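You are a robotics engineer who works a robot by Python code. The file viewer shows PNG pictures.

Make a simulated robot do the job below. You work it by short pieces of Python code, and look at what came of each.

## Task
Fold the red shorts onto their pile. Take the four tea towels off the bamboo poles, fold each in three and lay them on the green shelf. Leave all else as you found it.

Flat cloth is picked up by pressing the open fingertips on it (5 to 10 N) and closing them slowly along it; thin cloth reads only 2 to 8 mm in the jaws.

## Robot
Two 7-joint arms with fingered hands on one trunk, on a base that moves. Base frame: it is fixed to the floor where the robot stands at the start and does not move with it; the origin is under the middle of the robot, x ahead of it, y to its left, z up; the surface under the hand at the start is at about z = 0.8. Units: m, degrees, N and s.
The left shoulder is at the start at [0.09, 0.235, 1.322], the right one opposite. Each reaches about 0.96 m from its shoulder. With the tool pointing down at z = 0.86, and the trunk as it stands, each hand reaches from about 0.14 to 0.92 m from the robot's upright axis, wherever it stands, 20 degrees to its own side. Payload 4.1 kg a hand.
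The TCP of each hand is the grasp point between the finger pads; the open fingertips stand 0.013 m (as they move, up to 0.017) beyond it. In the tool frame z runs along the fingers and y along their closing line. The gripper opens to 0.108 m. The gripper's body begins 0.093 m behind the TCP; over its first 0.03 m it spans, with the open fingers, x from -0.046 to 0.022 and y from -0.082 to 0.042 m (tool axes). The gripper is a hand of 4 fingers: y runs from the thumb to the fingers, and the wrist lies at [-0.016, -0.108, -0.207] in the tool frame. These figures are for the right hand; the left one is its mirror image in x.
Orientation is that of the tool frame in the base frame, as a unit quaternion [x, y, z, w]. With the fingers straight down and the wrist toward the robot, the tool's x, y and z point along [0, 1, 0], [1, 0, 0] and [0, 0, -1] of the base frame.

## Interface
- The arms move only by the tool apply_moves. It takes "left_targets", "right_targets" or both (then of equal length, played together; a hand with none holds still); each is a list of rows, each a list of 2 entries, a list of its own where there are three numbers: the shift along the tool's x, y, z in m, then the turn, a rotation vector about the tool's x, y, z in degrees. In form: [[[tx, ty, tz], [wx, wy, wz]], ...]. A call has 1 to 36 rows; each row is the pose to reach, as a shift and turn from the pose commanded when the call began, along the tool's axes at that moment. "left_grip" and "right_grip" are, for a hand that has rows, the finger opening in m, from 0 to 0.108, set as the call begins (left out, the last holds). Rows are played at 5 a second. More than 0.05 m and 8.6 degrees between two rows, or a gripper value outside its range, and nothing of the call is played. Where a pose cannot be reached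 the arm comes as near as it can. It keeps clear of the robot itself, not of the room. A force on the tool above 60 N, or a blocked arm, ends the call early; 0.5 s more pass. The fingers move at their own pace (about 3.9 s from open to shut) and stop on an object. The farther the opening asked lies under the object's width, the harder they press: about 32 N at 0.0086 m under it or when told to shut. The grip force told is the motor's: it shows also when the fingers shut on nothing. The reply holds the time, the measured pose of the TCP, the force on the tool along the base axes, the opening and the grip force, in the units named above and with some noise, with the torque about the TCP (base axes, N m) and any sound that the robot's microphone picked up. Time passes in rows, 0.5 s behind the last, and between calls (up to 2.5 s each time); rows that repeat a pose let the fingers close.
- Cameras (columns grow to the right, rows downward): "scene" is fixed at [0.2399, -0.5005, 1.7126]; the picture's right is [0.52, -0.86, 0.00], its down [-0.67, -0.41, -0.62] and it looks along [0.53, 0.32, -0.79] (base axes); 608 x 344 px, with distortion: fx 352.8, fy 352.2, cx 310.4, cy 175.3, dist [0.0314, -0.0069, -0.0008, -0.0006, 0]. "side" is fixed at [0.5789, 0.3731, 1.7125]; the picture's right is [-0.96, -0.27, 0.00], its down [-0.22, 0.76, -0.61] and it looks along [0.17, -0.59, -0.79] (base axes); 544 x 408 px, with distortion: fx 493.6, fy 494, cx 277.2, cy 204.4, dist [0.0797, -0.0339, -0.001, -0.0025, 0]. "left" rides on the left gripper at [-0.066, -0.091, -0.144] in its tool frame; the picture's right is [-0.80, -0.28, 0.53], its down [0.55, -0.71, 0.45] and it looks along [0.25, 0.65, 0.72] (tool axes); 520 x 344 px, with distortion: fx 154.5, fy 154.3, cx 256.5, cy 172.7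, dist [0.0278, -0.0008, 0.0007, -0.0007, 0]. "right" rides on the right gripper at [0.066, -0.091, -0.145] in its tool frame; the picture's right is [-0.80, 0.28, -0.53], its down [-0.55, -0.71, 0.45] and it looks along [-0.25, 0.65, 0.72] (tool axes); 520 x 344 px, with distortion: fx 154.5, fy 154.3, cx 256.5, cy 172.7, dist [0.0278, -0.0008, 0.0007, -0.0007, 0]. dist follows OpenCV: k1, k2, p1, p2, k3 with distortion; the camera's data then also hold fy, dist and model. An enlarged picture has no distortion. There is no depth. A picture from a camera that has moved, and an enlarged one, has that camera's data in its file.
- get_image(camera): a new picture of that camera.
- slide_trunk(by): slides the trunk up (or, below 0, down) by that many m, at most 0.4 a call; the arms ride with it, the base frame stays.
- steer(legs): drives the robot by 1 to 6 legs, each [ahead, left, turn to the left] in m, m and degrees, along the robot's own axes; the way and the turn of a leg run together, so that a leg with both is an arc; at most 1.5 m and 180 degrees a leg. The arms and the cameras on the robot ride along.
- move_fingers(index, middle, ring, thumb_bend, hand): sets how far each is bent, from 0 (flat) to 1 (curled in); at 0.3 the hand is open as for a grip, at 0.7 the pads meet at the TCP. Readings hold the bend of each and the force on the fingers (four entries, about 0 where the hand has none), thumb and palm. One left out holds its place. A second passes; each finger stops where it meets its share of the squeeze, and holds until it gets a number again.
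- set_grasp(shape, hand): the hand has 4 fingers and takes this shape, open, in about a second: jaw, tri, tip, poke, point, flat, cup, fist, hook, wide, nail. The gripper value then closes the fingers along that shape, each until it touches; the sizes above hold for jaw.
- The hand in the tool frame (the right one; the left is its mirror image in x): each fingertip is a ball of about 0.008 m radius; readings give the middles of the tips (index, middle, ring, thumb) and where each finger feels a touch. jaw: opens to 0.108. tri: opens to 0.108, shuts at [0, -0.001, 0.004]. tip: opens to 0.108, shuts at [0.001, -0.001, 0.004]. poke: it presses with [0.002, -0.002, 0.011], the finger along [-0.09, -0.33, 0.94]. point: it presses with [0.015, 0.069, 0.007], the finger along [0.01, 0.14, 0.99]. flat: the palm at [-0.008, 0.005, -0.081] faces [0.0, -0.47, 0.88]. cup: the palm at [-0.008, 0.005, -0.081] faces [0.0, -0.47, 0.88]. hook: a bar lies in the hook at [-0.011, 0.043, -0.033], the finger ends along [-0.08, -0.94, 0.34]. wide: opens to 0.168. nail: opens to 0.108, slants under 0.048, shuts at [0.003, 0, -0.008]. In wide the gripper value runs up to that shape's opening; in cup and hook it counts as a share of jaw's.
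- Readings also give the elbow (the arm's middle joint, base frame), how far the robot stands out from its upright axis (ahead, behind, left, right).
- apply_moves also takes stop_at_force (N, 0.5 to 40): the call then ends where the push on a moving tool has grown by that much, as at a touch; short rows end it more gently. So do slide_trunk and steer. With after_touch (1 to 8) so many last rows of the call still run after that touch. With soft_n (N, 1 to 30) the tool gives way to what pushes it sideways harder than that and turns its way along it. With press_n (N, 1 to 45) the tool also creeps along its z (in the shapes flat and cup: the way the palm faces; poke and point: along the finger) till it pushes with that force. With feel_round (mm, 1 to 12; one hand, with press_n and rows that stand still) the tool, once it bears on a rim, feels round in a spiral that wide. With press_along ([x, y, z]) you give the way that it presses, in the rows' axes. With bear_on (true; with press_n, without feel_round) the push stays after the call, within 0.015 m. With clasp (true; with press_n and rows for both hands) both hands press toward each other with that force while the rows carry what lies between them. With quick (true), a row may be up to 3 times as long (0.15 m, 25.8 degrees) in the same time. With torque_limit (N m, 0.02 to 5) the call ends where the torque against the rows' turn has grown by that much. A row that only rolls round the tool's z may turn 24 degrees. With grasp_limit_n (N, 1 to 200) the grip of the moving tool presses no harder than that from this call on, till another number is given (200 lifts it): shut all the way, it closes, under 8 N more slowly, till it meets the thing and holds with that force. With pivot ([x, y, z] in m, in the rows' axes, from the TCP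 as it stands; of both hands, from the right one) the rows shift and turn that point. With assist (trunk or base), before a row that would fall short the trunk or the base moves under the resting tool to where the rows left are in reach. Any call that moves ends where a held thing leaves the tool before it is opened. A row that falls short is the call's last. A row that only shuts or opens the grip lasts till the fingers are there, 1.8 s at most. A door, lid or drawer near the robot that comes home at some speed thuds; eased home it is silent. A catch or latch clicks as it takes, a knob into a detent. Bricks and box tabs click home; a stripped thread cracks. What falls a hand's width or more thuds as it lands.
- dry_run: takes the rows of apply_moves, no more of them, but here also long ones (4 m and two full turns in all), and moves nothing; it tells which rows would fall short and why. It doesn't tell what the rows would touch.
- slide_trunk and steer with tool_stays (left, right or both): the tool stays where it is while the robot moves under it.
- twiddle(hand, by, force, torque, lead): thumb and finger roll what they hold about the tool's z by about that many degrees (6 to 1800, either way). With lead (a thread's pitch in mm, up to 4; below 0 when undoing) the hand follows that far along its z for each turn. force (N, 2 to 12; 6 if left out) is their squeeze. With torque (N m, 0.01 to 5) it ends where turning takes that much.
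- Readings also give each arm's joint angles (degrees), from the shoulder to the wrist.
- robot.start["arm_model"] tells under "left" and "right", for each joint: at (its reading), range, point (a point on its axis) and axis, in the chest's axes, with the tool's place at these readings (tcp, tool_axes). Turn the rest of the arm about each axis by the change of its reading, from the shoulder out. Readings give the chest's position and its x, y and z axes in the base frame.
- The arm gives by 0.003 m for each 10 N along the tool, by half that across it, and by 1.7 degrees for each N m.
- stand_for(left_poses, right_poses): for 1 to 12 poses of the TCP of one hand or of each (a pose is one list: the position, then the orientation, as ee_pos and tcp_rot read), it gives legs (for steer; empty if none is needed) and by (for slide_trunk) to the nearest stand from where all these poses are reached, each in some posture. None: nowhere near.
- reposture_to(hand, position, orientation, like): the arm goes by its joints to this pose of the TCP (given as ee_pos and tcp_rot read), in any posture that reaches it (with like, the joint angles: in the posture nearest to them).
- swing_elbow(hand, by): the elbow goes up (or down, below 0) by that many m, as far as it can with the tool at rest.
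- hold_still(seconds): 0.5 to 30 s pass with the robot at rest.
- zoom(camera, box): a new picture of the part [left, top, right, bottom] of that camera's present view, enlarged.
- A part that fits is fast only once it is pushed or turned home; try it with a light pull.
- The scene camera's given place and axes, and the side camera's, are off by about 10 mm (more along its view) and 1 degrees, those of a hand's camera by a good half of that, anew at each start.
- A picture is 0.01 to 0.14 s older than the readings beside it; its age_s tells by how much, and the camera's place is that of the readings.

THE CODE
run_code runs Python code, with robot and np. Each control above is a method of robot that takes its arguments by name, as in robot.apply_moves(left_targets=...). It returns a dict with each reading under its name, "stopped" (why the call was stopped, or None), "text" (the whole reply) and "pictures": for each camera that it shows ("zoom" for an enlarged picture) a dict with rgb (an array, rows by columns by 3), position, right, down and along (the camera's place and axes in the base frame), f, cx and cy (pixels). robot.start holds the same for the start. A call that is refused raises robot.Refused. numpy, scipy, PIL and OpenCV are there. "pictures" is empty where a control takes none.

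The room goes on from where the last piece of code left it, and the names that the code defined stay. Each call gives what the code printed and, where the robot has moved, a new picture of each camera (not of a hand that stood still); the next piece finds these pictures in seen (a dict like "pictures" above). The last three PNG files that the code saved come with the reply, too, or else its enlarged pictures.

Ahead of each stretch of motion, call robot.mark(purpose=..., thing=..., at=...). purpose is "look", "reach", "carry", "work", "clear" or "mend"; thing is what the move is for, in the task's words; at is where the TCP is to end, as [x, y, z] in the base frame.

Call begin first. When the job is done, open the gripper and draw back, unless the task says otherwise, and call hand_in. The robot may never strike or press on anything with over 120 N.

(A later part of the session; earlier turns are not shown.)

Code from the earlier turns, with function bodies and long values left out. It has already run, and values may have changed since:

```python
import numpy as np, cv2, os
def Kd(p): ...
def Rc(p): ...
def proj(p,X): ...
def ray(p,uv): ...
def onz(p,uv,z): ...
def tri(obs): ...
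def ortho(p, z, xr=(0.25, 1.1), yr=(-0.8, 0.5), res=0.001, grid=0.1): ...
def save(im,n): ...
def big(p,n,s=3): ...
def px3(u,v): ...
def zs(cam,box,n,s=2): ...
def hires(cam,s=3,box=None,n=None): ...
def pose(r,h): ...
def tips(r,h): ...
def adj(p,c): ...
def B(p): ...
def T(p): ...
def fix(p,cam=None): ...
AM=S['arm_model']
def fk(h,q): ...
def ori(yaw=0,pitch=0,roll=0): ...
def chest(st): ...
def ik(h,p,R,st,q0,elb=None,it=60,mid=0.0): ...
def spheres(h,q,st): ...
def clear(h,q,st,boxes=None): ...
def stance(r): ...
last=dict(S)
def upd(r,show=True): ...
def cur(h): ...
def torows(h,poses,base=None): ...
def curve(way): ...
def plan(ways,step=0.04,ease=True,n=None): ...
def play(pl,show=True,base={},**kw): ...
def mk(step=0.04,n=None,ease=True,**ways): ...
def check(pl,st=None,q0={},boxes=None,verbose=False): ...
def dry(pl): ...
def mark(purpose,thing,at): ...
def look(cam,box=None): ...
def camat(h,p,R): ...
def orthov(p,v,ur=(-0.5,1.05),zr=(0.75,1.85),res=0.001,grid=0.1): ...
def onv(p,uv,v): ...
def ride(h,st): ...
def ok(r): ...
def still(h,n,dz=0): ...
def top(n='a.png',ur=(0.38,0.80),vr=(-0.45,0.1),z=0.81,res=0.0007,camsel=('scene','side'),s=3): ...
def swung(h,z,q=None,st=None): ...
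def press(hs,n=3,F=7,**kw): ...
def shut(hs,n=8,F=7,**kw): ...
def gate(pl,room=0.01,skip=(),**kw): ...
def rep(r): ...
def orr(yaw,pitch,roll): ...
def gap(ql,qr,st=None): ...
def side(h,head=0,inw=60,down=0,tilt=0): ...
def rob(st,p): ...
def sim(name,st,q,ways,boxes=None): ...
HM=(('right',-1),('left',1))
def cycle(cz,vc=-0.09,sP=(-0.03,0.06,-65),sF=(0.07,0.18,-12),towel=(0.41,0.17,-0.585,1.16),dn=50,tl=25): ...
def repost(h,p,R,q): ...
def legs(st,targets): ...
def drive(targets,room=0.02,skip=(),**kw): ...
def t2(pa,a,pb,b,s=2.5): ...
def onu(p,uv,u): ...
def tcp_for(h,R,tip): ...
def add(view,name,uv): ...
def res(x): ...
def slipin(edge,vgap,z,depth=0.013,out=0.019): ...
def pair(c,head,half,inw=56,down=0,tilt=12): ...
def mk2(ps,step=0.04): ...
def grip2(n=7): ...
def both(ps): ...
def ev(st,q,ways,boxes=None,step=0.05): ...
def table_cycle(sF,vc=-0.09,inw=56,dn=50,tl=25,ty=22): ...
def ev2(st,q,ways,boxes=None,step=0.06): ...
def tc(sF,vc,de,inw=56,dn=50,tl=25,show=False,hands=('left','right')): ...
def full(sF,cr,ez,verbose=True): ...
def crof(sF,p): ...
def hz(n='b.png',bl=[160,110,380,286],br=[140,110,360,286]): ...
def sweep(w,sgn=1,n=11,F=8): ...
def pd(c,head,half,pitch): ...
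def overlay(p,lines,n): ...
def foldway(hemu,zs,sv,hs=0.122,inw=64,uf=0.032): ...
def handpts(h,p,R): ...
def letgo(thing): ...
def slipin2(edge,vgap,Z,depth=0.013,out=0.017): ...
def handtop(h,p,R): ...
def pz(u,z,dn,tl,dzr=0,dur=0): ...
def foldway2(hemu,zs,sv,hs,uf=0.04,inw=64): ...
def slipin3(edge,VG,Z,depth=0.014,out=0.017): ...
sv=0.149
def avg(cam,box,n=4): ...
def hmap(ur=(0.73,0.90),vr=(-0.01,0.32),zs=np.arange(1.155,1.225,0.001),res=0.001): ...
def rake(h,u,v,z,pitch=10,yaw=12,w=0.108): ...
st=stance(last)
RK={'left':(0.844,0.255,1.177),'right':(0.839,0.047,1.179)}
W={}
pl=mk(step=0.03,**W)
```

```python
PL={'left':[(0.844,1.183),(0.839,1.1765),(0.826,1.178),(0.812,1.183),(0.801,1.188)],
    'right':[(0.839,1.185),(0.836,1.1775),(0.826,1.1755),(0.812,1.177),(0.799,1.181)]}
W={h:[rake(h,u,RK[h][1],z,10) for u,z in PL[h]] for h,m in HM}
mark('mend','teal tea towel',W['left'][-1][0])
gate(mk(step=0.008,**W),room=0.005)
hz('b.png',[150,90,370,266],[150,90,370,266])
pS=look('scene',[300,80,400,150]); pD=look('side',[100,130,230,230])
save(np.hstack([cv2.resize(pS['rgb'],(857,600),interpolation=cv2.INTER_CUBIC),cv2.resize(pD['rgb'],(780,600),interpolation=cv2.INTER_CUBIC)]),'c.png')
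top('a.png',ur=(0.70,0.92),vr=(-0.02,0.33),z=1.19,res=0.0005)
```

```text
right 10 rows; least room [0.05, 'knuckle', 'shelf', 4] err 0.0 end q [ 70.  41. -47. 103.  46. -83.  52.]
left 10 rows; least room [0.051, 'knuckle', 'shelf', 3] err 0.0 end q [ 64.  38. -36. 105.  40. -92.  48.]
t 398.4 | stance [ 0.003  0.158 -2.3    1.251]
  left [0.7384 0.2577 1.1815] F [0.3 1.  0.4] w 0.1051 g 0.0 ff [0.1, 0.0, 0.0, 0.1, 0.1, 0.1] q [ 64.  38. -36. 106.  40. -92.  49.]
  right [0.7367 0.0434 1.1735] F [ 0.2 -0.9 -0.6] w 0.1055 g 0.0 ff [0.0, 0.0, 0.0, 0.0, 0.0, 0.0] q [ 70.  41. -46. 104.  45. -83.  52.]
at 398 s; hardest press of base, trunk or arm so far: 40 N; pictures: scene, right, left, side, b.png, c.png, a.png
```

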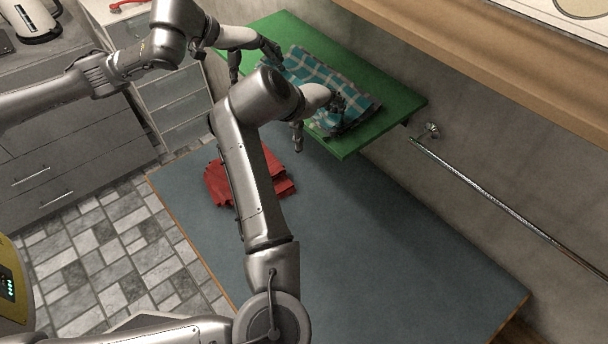

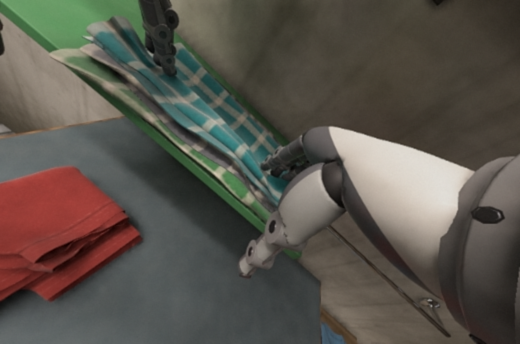

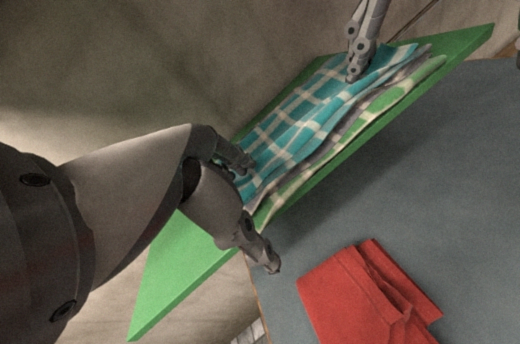

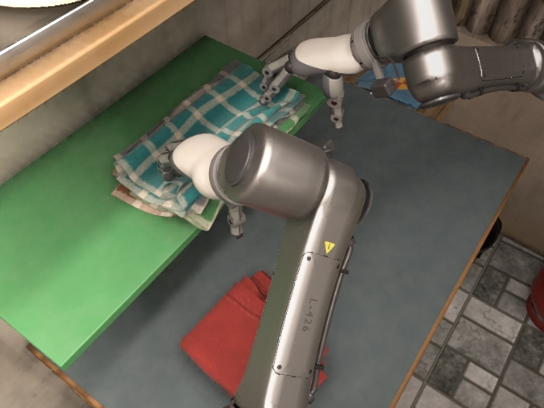

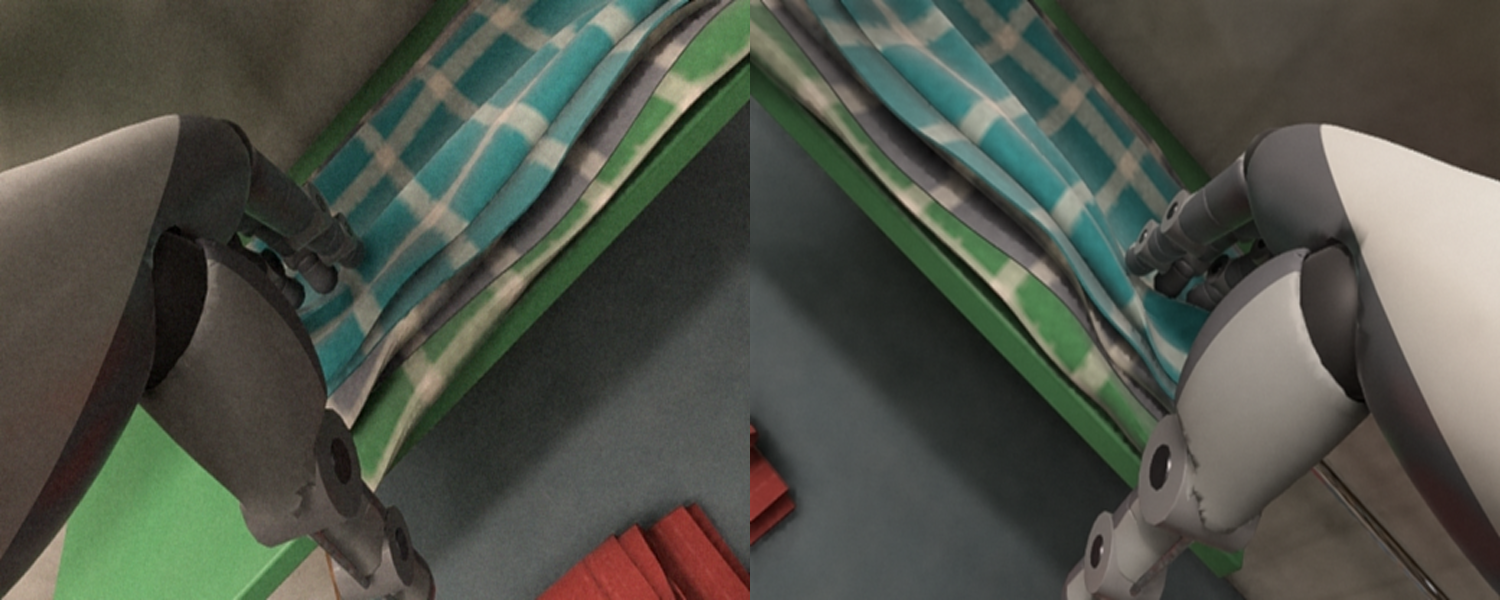

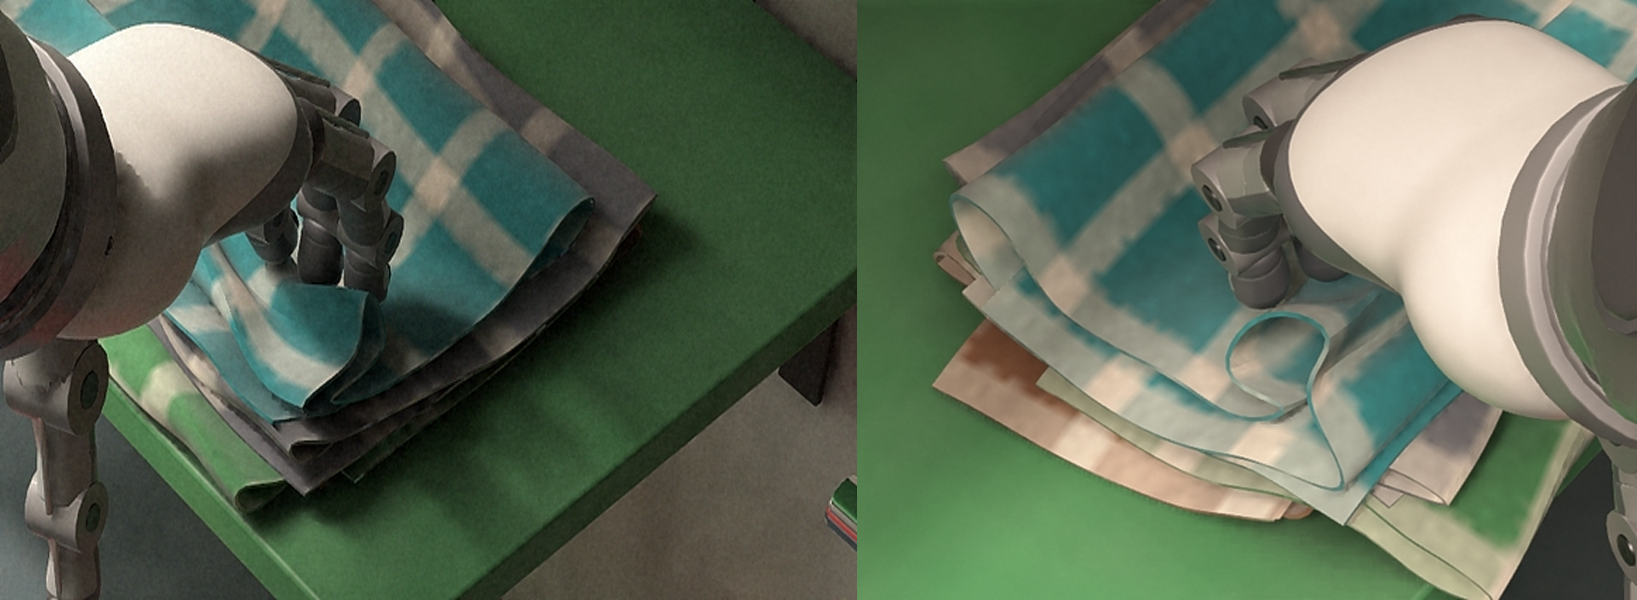

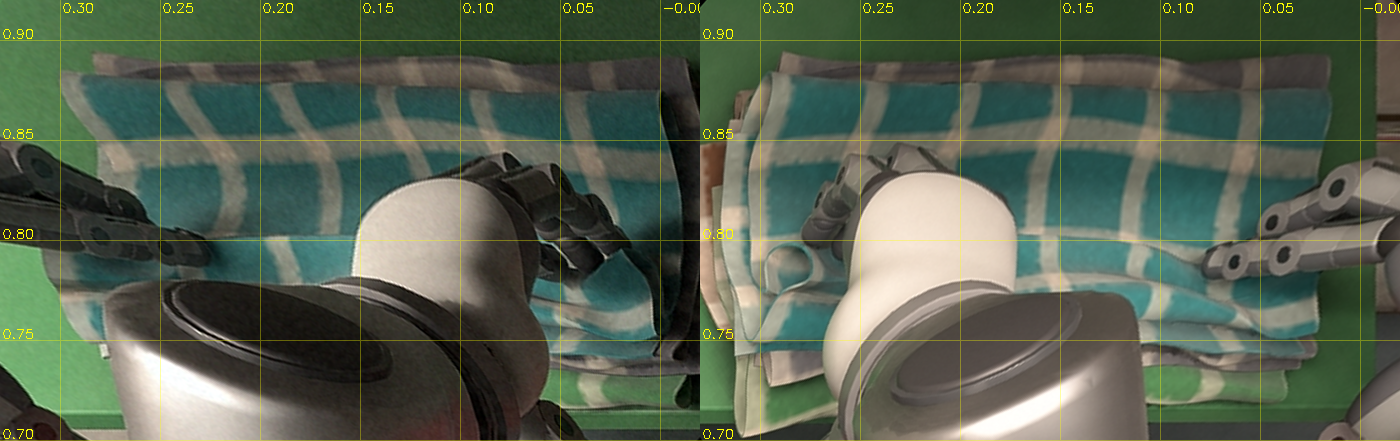

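```python
PL={'left':[(0.787,1.191),(0.773,1.194),(0.762,1.196)],
    'right':[(0.786,1.184),(0.774,1.189),(0.764,1.193)]}
W={h:[rake(h,u,RK[h][1],z,10) for u,z in PL[h]] for h,m in HM}
mark('mend','teal tea towel',W['left'][-1][0])
gate(mk(step=0.009,**W),room=0.005)
hz('b.png',[150,90,370,266],[150,90,370,266])
pS=look('scene',[290,80,390,150]); pD=look('side',[100,140,230,240])
save(np.hstack([cv2.resize(pS['rgb'],(857,600),interpolation=cv2.INTER_CUBIC),cv2.resize(pD['rgb'],(780,600),interpolation=cv2.INTER_CUBIC)]),'c.png')
top('a.png',ur=(0.70,0.92),vr=(-0.02,0.33),z=1.185,res=0.0005)
```

```text
right 6 rows; least room [0.056, 'knuckle', 'shelf', 0] err 0.0 end q [ 69.  43. -45. 111.  46. -87.  56.]
left 6 rows; least room [0.064, 'knuckle', 'shelf', 0] err 0.0 end q [ 63.  39. -35. 113.  41. -97.  52.]
t 400.1 | stance [ 0.002  0.158 -2.3    1.25 ]
  left [0.6998 0.2584 1.1891] F [ 0.   0.2 -1.3] w 0.1051 g 0.1 ff [0.0, 0.0, 0.1, 0.1, 0.1, 0.1] q [ 63.  40. -34. 114.  42. -97.  52.]
  right [0.7016 0.0445 1.1868] F [ 0.5 -1.2 -0.4] w 0.1055 g 0.0 ff [0.0, 0.0, 0.0, 0.0, 0.0, 0.0] q [ 70.  43. -46. 111.  47. -88.  57.]
at 400 s; hardest press of base, trunk or arm so far: 40 N; pictures: scene, right, left, side, b.png, c.png, a.png
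```

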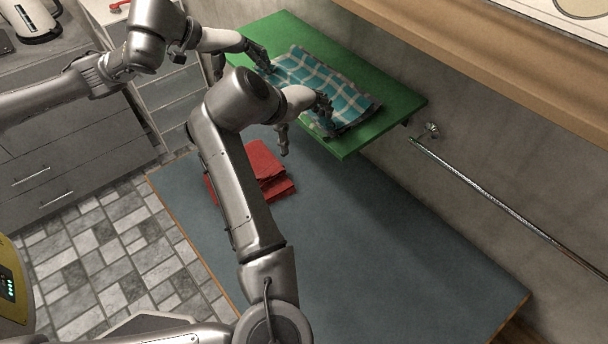

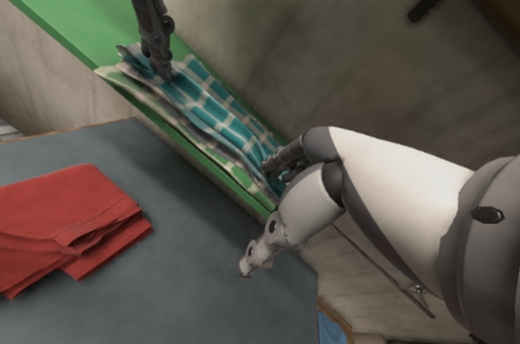

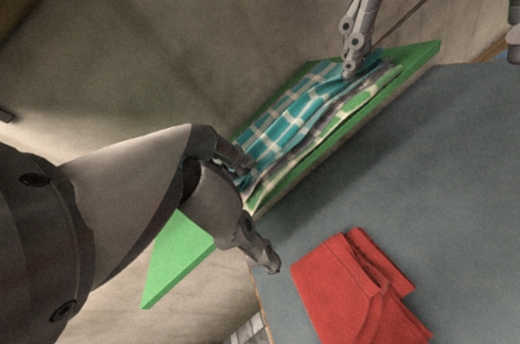

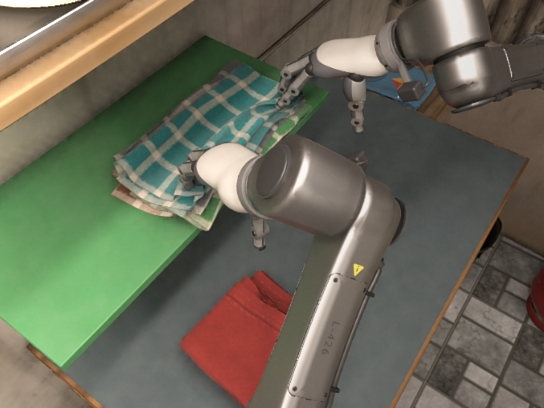

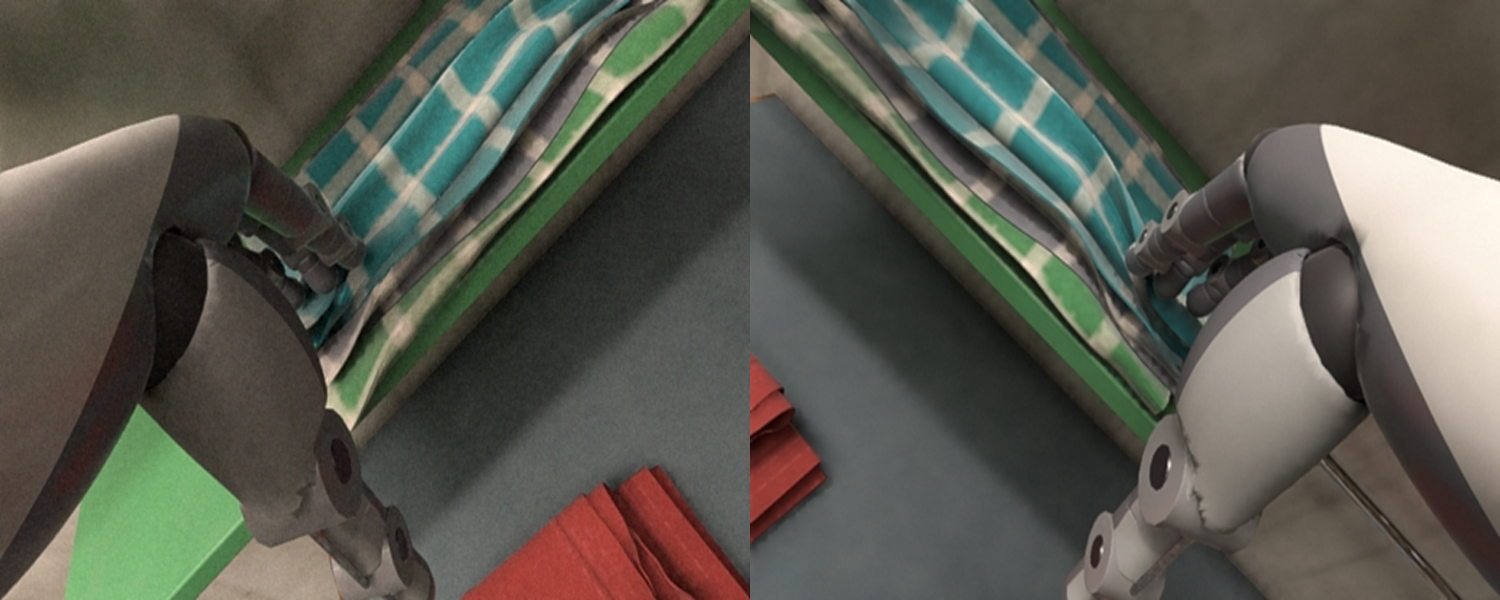

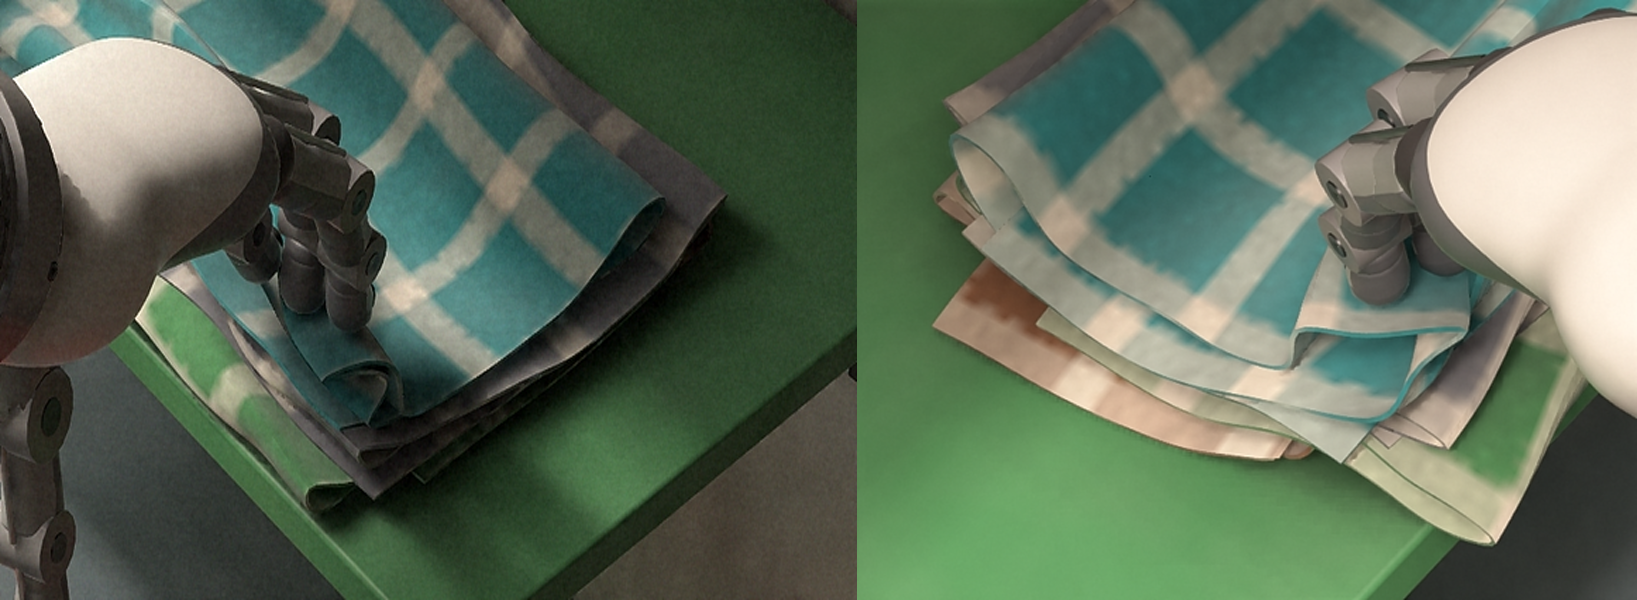

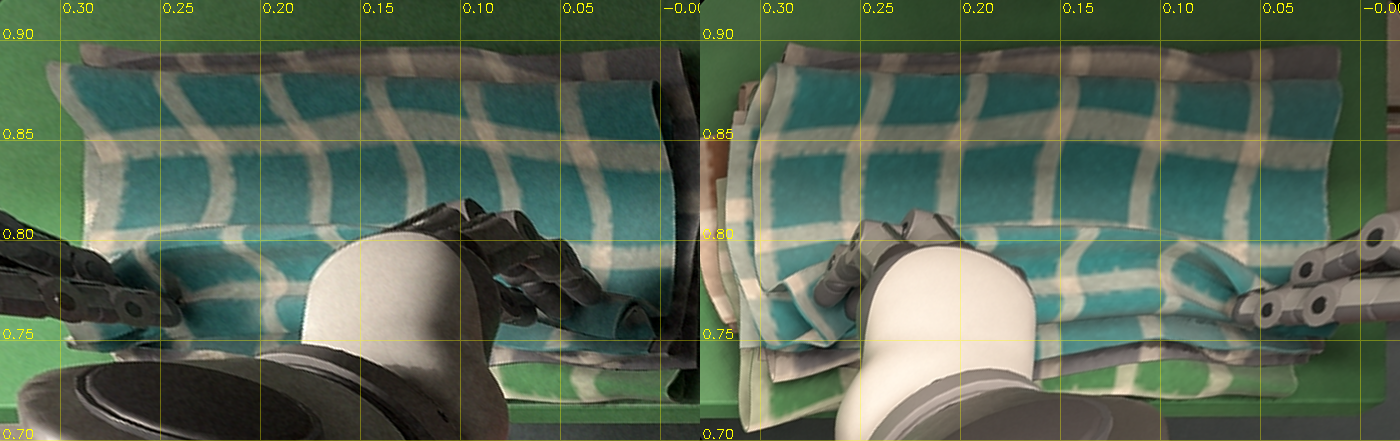

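```python
def hmap2(cams,ur=(0.72,0.90),vr=(-0.01,0.32),zs=np.arange(1.150,1.225,0.001),res=0.001,vfoc=None,k=(31,5)):
    P=[]
    for cam in cams:
        c=look(cam); Hh,Ww=c['rgb'].shape[:2]
        uv=proj(c,[(u,v,z) for u in ur for v in (vfoc or vr) for z in (1.16,1.21)])
        l,t=np.clip(np.nanmin(uv,0)-3,0,None); r,b=np.minimum(np.nanmax(uv,0)+3,[Ww,Hh])
        P.append(avg(cam,[l,t,r,b]))
    S=[]
    for z in zs:
        A=[]
        for p in P:
            im=ortho(p,z,ur,vr,res,0).astype(np.float32); f=np.log(im[...,0]+8)-np.log(im[...,1]+8)
            f=f-cv2.blur(f,(45,1)); A.append(f)
        bl=lambda x:cv2.blur(x,k)
        S.append(bl(A[0]*A[1])/np.sqrt(bl(A[0]**2)*bl(A[1]**2)+1e-9))
    return np.array(S),zs,np.arange(ur[1],ur[0],-res),np.arange(vr[1],vr[0],-res),P
def prof(H,vl,n='a.png'):
    S,zs_,us_,vs_,_=H; ims=[]
    for v in vl:
        j=np.argmin(abs(vs_-v)); a=S[::-1,::-1,j]
        im=cv2.applyColorMap((np.clip(a,0,1)**3*255).astype(np.uint8),cv2.COLORMAP_INFERNO)[...,::-1]
        im=cv2.resize(im,None,fx=3,fy=3,interpolation=cv2.INTER_NEAREST).copy()
        for u in np.arange(0.72,0.93,0.02):
            c=int((u-us_[-1])*3000); cv2.line(im,(c,0),(c,im.shape[0]),(0,120,120),1); cv2.putText(im,f'{u:.2f}',(c+2,12),0,0.4,(0,255,255),1)
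        for z in np.arange(1.15,1.23,0.01):
            r=int((zs_[-1]-z)*3000)+1; cv2.line(im,(0,r),(im.shape[1],r),(0,120,120),1); cv2.putText(im,f'{z:.2f}',(2,r-2),0,0.4,(0,255,255),1)
        cv2.putText(im,f'v={v}',(400,35),0,0.6,(255,255,255),1); ims.append(im)
    while len(ims)%3: ims.append(np.zeros_like(ims[0]))
    save(np.vstack([np.hstack(ims[i:i+3]) for i in range(0,len(ims),3)]),n)
H=hmap2(('left','right'),vfoc=(0.05,0.25))
prof(H,(0.225,0.20,0.175,0.125,0.10,0.08))
save(np.hstack([cv2.resize(p['rgb'],None,fx=700/p['rgb'].shape[0],fy=700/p['rgb'].shape[0],interpolation=cv2.INTER_CUBIC)[:700] for p in H[4]]),'b.png')
```

```text
at 400 s; hardest press of base, trunk or arm so far: 40 N; pictures: a.png
```

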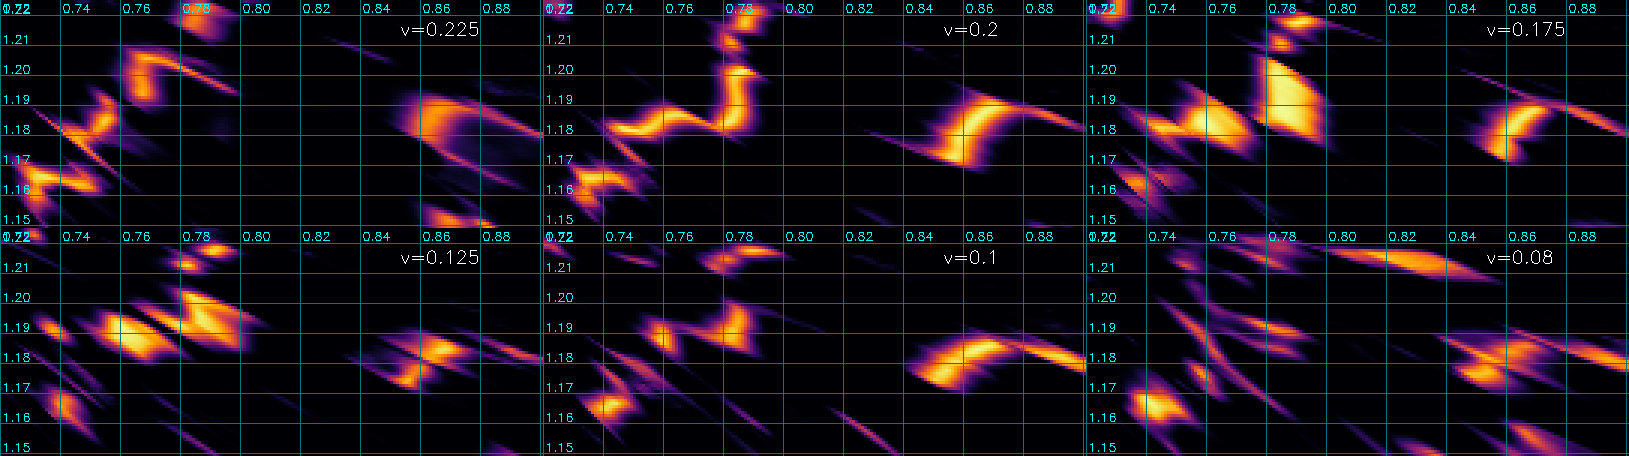

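```python
W={}
for h,m in HM:
    p,R=cur(h); v=sv+m*0.088
    W[h]=[(p+[0.001,0,0.022],R),(p+[0.025,-m*0.006,0.046],R),(np.array([0.778,v,1.232]),ori(-m*13,12))]
pl=mk(step=0.0115,**W)
print(len(pl['left']))
mark('mend','teal tea towel',W['left'][-1][0])
gate(pl,room=0.005,left_grip=0.046,right_grip=0.046)
H=hmap2(('left','right'),vfoc=(0.03,0.27))
prof(H,(0.25,0.225,0.20,0.10,0.075,0.05))
hz('b.png',[150,90,370,266],[150,90,370,266])
top('c.png',ur=(0.70,0.92),vr=(-0.02,0.33),z=1.19,res=0.0005)
```

```text
12
right 12 rows; least room [0.031, 'wrist', 'upshelf', 11] err 0.0 end q [ 78.  38. -47.  92.  49. -80.  47.]
left 12 rows; least room [0.031, 'wrist', 'upshelf', 11] err 0.0 end q [ 72.  35. -36.  95.  42. -89.  44.]
t 403.6 | stance [ 0.003  0.158 -2.3    1.25 ]
  left [0.7777 0.2365 1.2312] F [-0.1  2.8  0.6] w 0.045 g 0.0 ff [0.1, 0.0, 0.1, 0.0, 0.0, 0.0] q [ 72.  35. -36.  96.  42. -90.  44.]
  right [0.7775 0.0608 1.2316] F [ 0.4 -0.8 -1.2] w 0.0462 g 0.1 ff [0.0, 0.0, 0.1, 0.1, 0.0, 0.0] q [ 78.  37. -46.  93.  48. -81.  48.]
at 404 s; hardest press of base, trunk or arm so far: 40 N; pictures: scene, right, left, side, a.png, b.png, c.png
```

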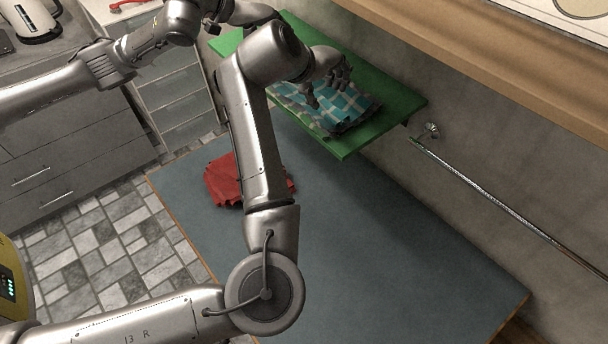

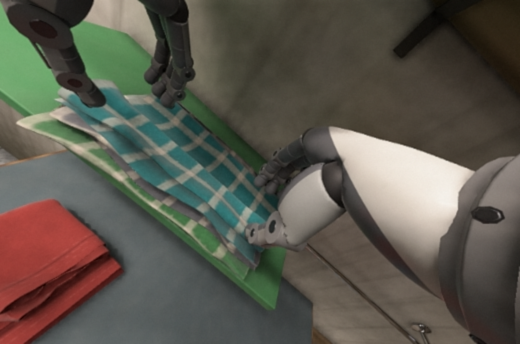

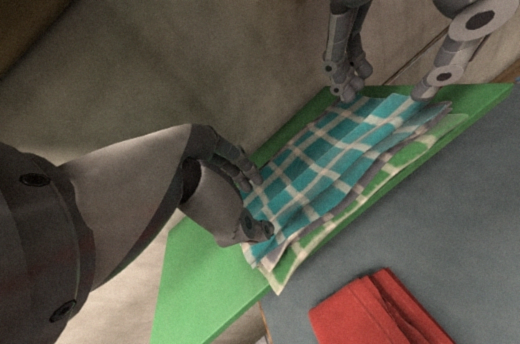

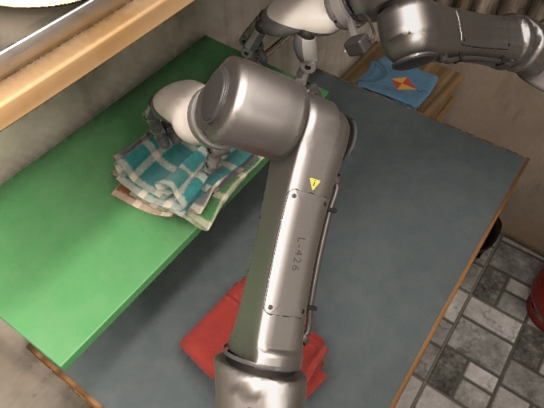

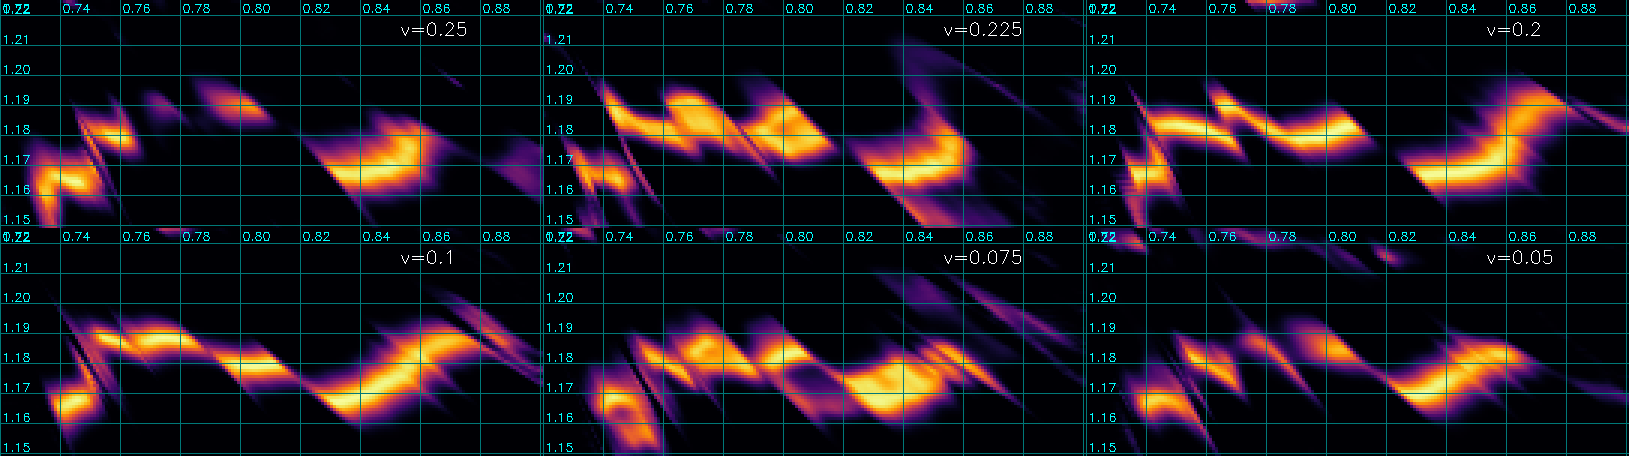

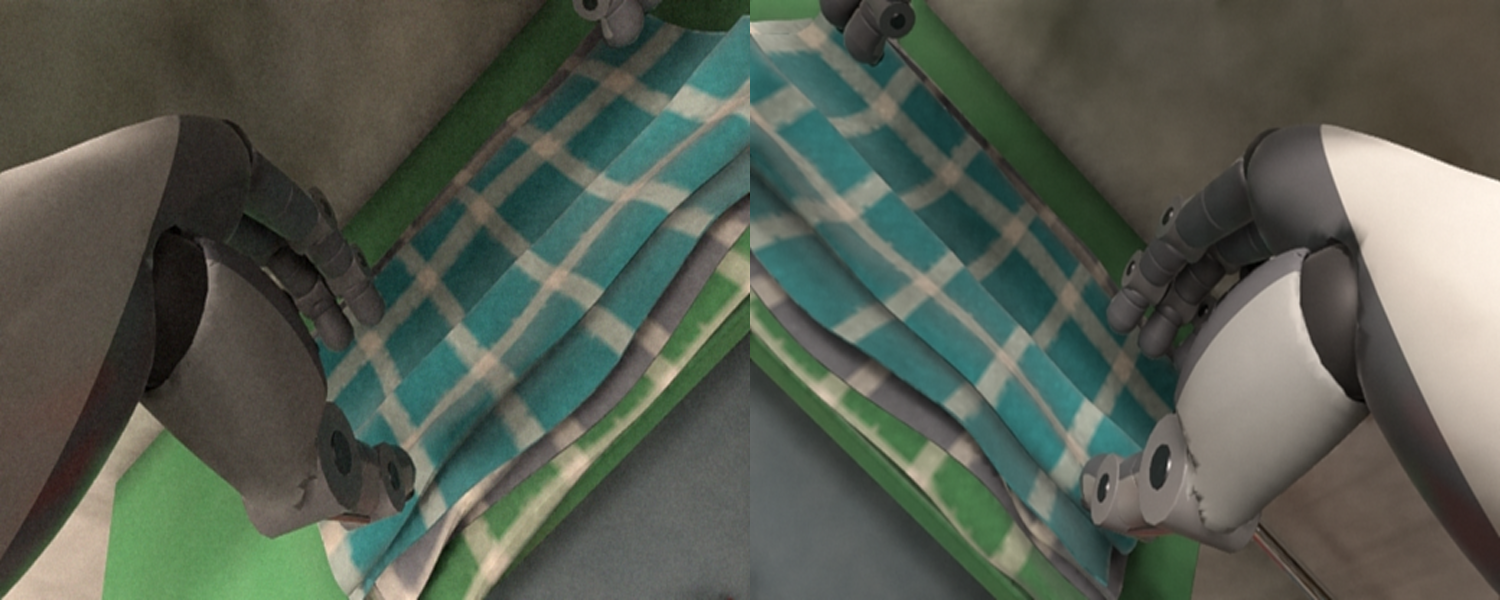

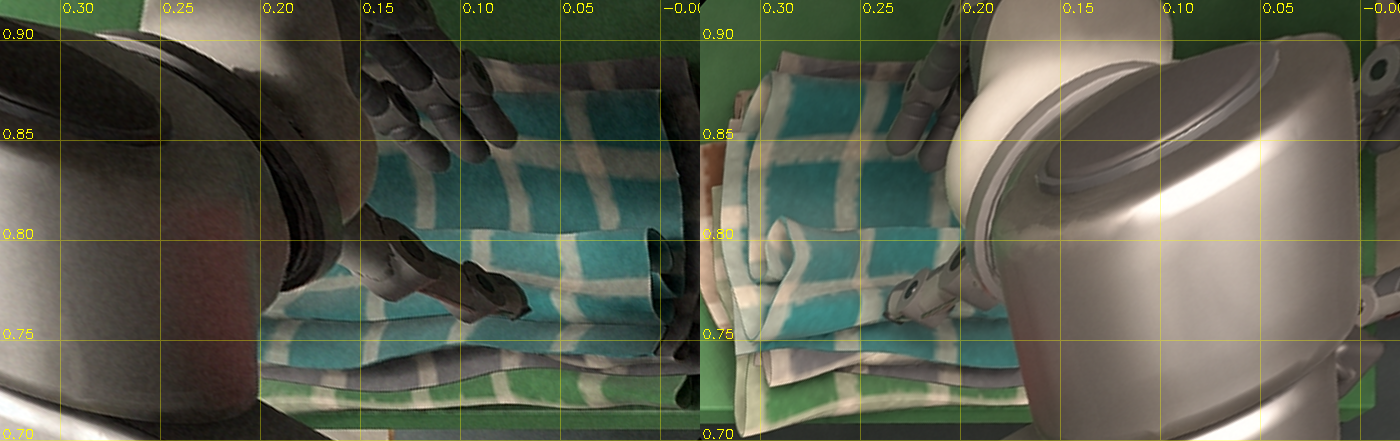

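```python
pS=avg('scene',[318,92,388,142]); pD=avg('side',[108,150,208,226])
a=cv2.resize(pS['rgb'],None,fx=2.5,fy=2.5,interpolation=cv2.INTER_CUBIC); b=cv2.resize(pD['rgb'],None,fx=2.5,fy=2.5,interpolation=cv2.INTER_CUBIC)
a=np.clip(255*(a/255.)**0.6,0,255).astype(np.uint8)
print(a.shape,b.shape); save(a,'a.png'); save(b,'b.png')
```

```text
(865, 1520, 3) (1025, 1360, 3)
at 404 s; hardest press of base, trunk or arm so far: 40 N; pictures: a.png, b.png
```

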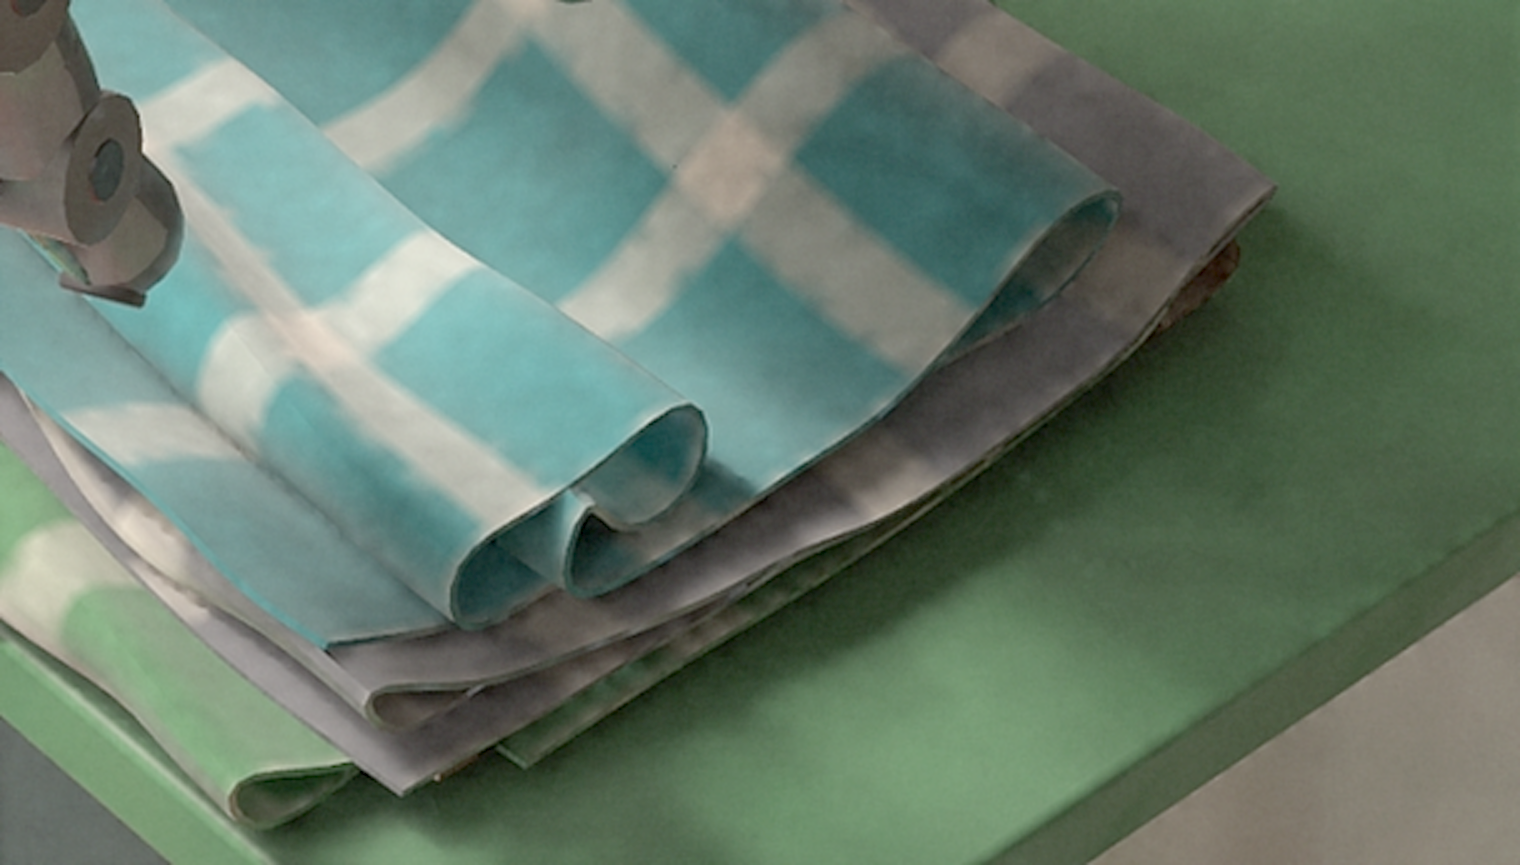

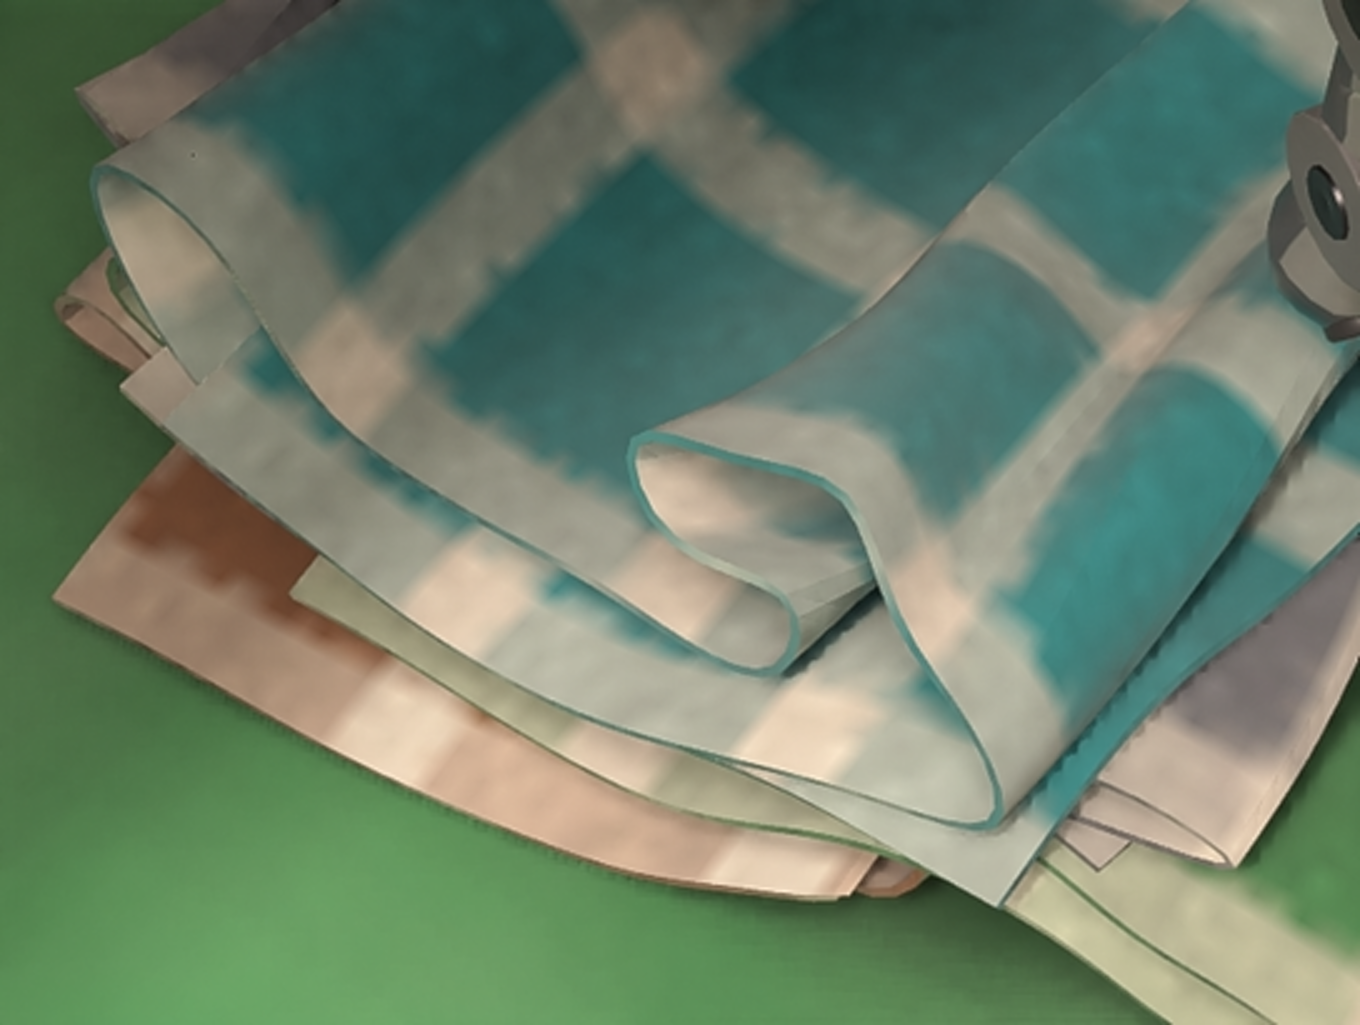

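```python
def thumbat(h,u,v,zf,w,pitch=0,yaw=13):
    "TCP pose with the thumb tip over (u,v) and the middle fingertip at height zf"
    m=1 if h=='right' else -1; R=ori(m*yaw,pitch)
    t=R.apply([-0.002*m,-(w/2+0.008),0.003]); f=R.apply([-0.010*m,w/2+0.008,0.004])
    return (np.array([u-t[0],v-t[1],zf-f[2]]),R)
TH={'left':(0.769,0.240,1.177),'right':(0.770,0.058,1.176)}
W={}
for h,m in HM:
    u,v,z=TH[h]
    W[h]=[thumbat(h,u,v,z+0.028,0.046,4),thumbat(h,u,v,z+0.012,0.046,1),thumbat(h,u,v,z,0.046,0)]
pl=mk(step=0.018,**W)
mark('mend','teal tea towel',W['left'][-1][0])
gate(pl,room=0.01)
for h in ('left','right'): print(h,np.round(cur(h)[0]+cur(h)[1].apply(np.array(last[h+'_fingertips'])),4).tolist())
hz('b.png',[150,90,370,266],[150,90,370,266])
pS=look('scene',[300,80,400,150]); pD=look('side',[100,140,230,240])
save(np.hstack([cv2.resize(pS['rgb'],(857,600),interpolation=cv2.INTER_CUBIC),cv2.resize(pD['rgb'],(780,600),interpolation=cv2.INTER_CUBIC)]),'c.png')
```

```text
right 6 rows; least room [0.02, 'wrist', 'upshelf', 1] err 0.0 end q [ 81.  31. -49.  77.  56. -82.  40.]
left 6 rows; least room [0.018, 'wrist', 'upshelf', 1] err 0.0 end q [ 75.  31. -39.  81.  48. -90.  39.]
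t 405.3 | stance [ 0.003  0.158 -2.3    1.25 ]
  left [0.7991 0.2309 1.1825] F [1.5 0.1 2.7] w 0.045 g 0.1 ff [0.0, 0.1, 0.1, 0.0, 0.0, 0.1] q [ 75.  31. -38.  82.  48. -91.  39.]
  right [0.8003 0.0669 1.18  ] F [ 0.8 -1.6 -0.6] w 0.0462 g 0.0 ff [0.1, 0.0, 0.1, 0.0, 0.0, 0.1] q [ 81.  32. -49.  78.  57. -82.  40.]
left [[0.8266, 0.2151, 1.1787], [0.8307, 0.2333, 1.1793], [0.8365, 0.2515, 1.182], [0.7694, 0.2407, 1.1794]]
right [[0.8284, 0.0817, 1.1767], [0.8328, 0.0642, 1.1762], [0.8371, 0.0475, 1.179], [0.7708, 0.057, 1.1773]]
at 405 s; hardest press of base, trunk or arm so far: 40 N; pictures: scene, right, left, side, b.png, c.png
```

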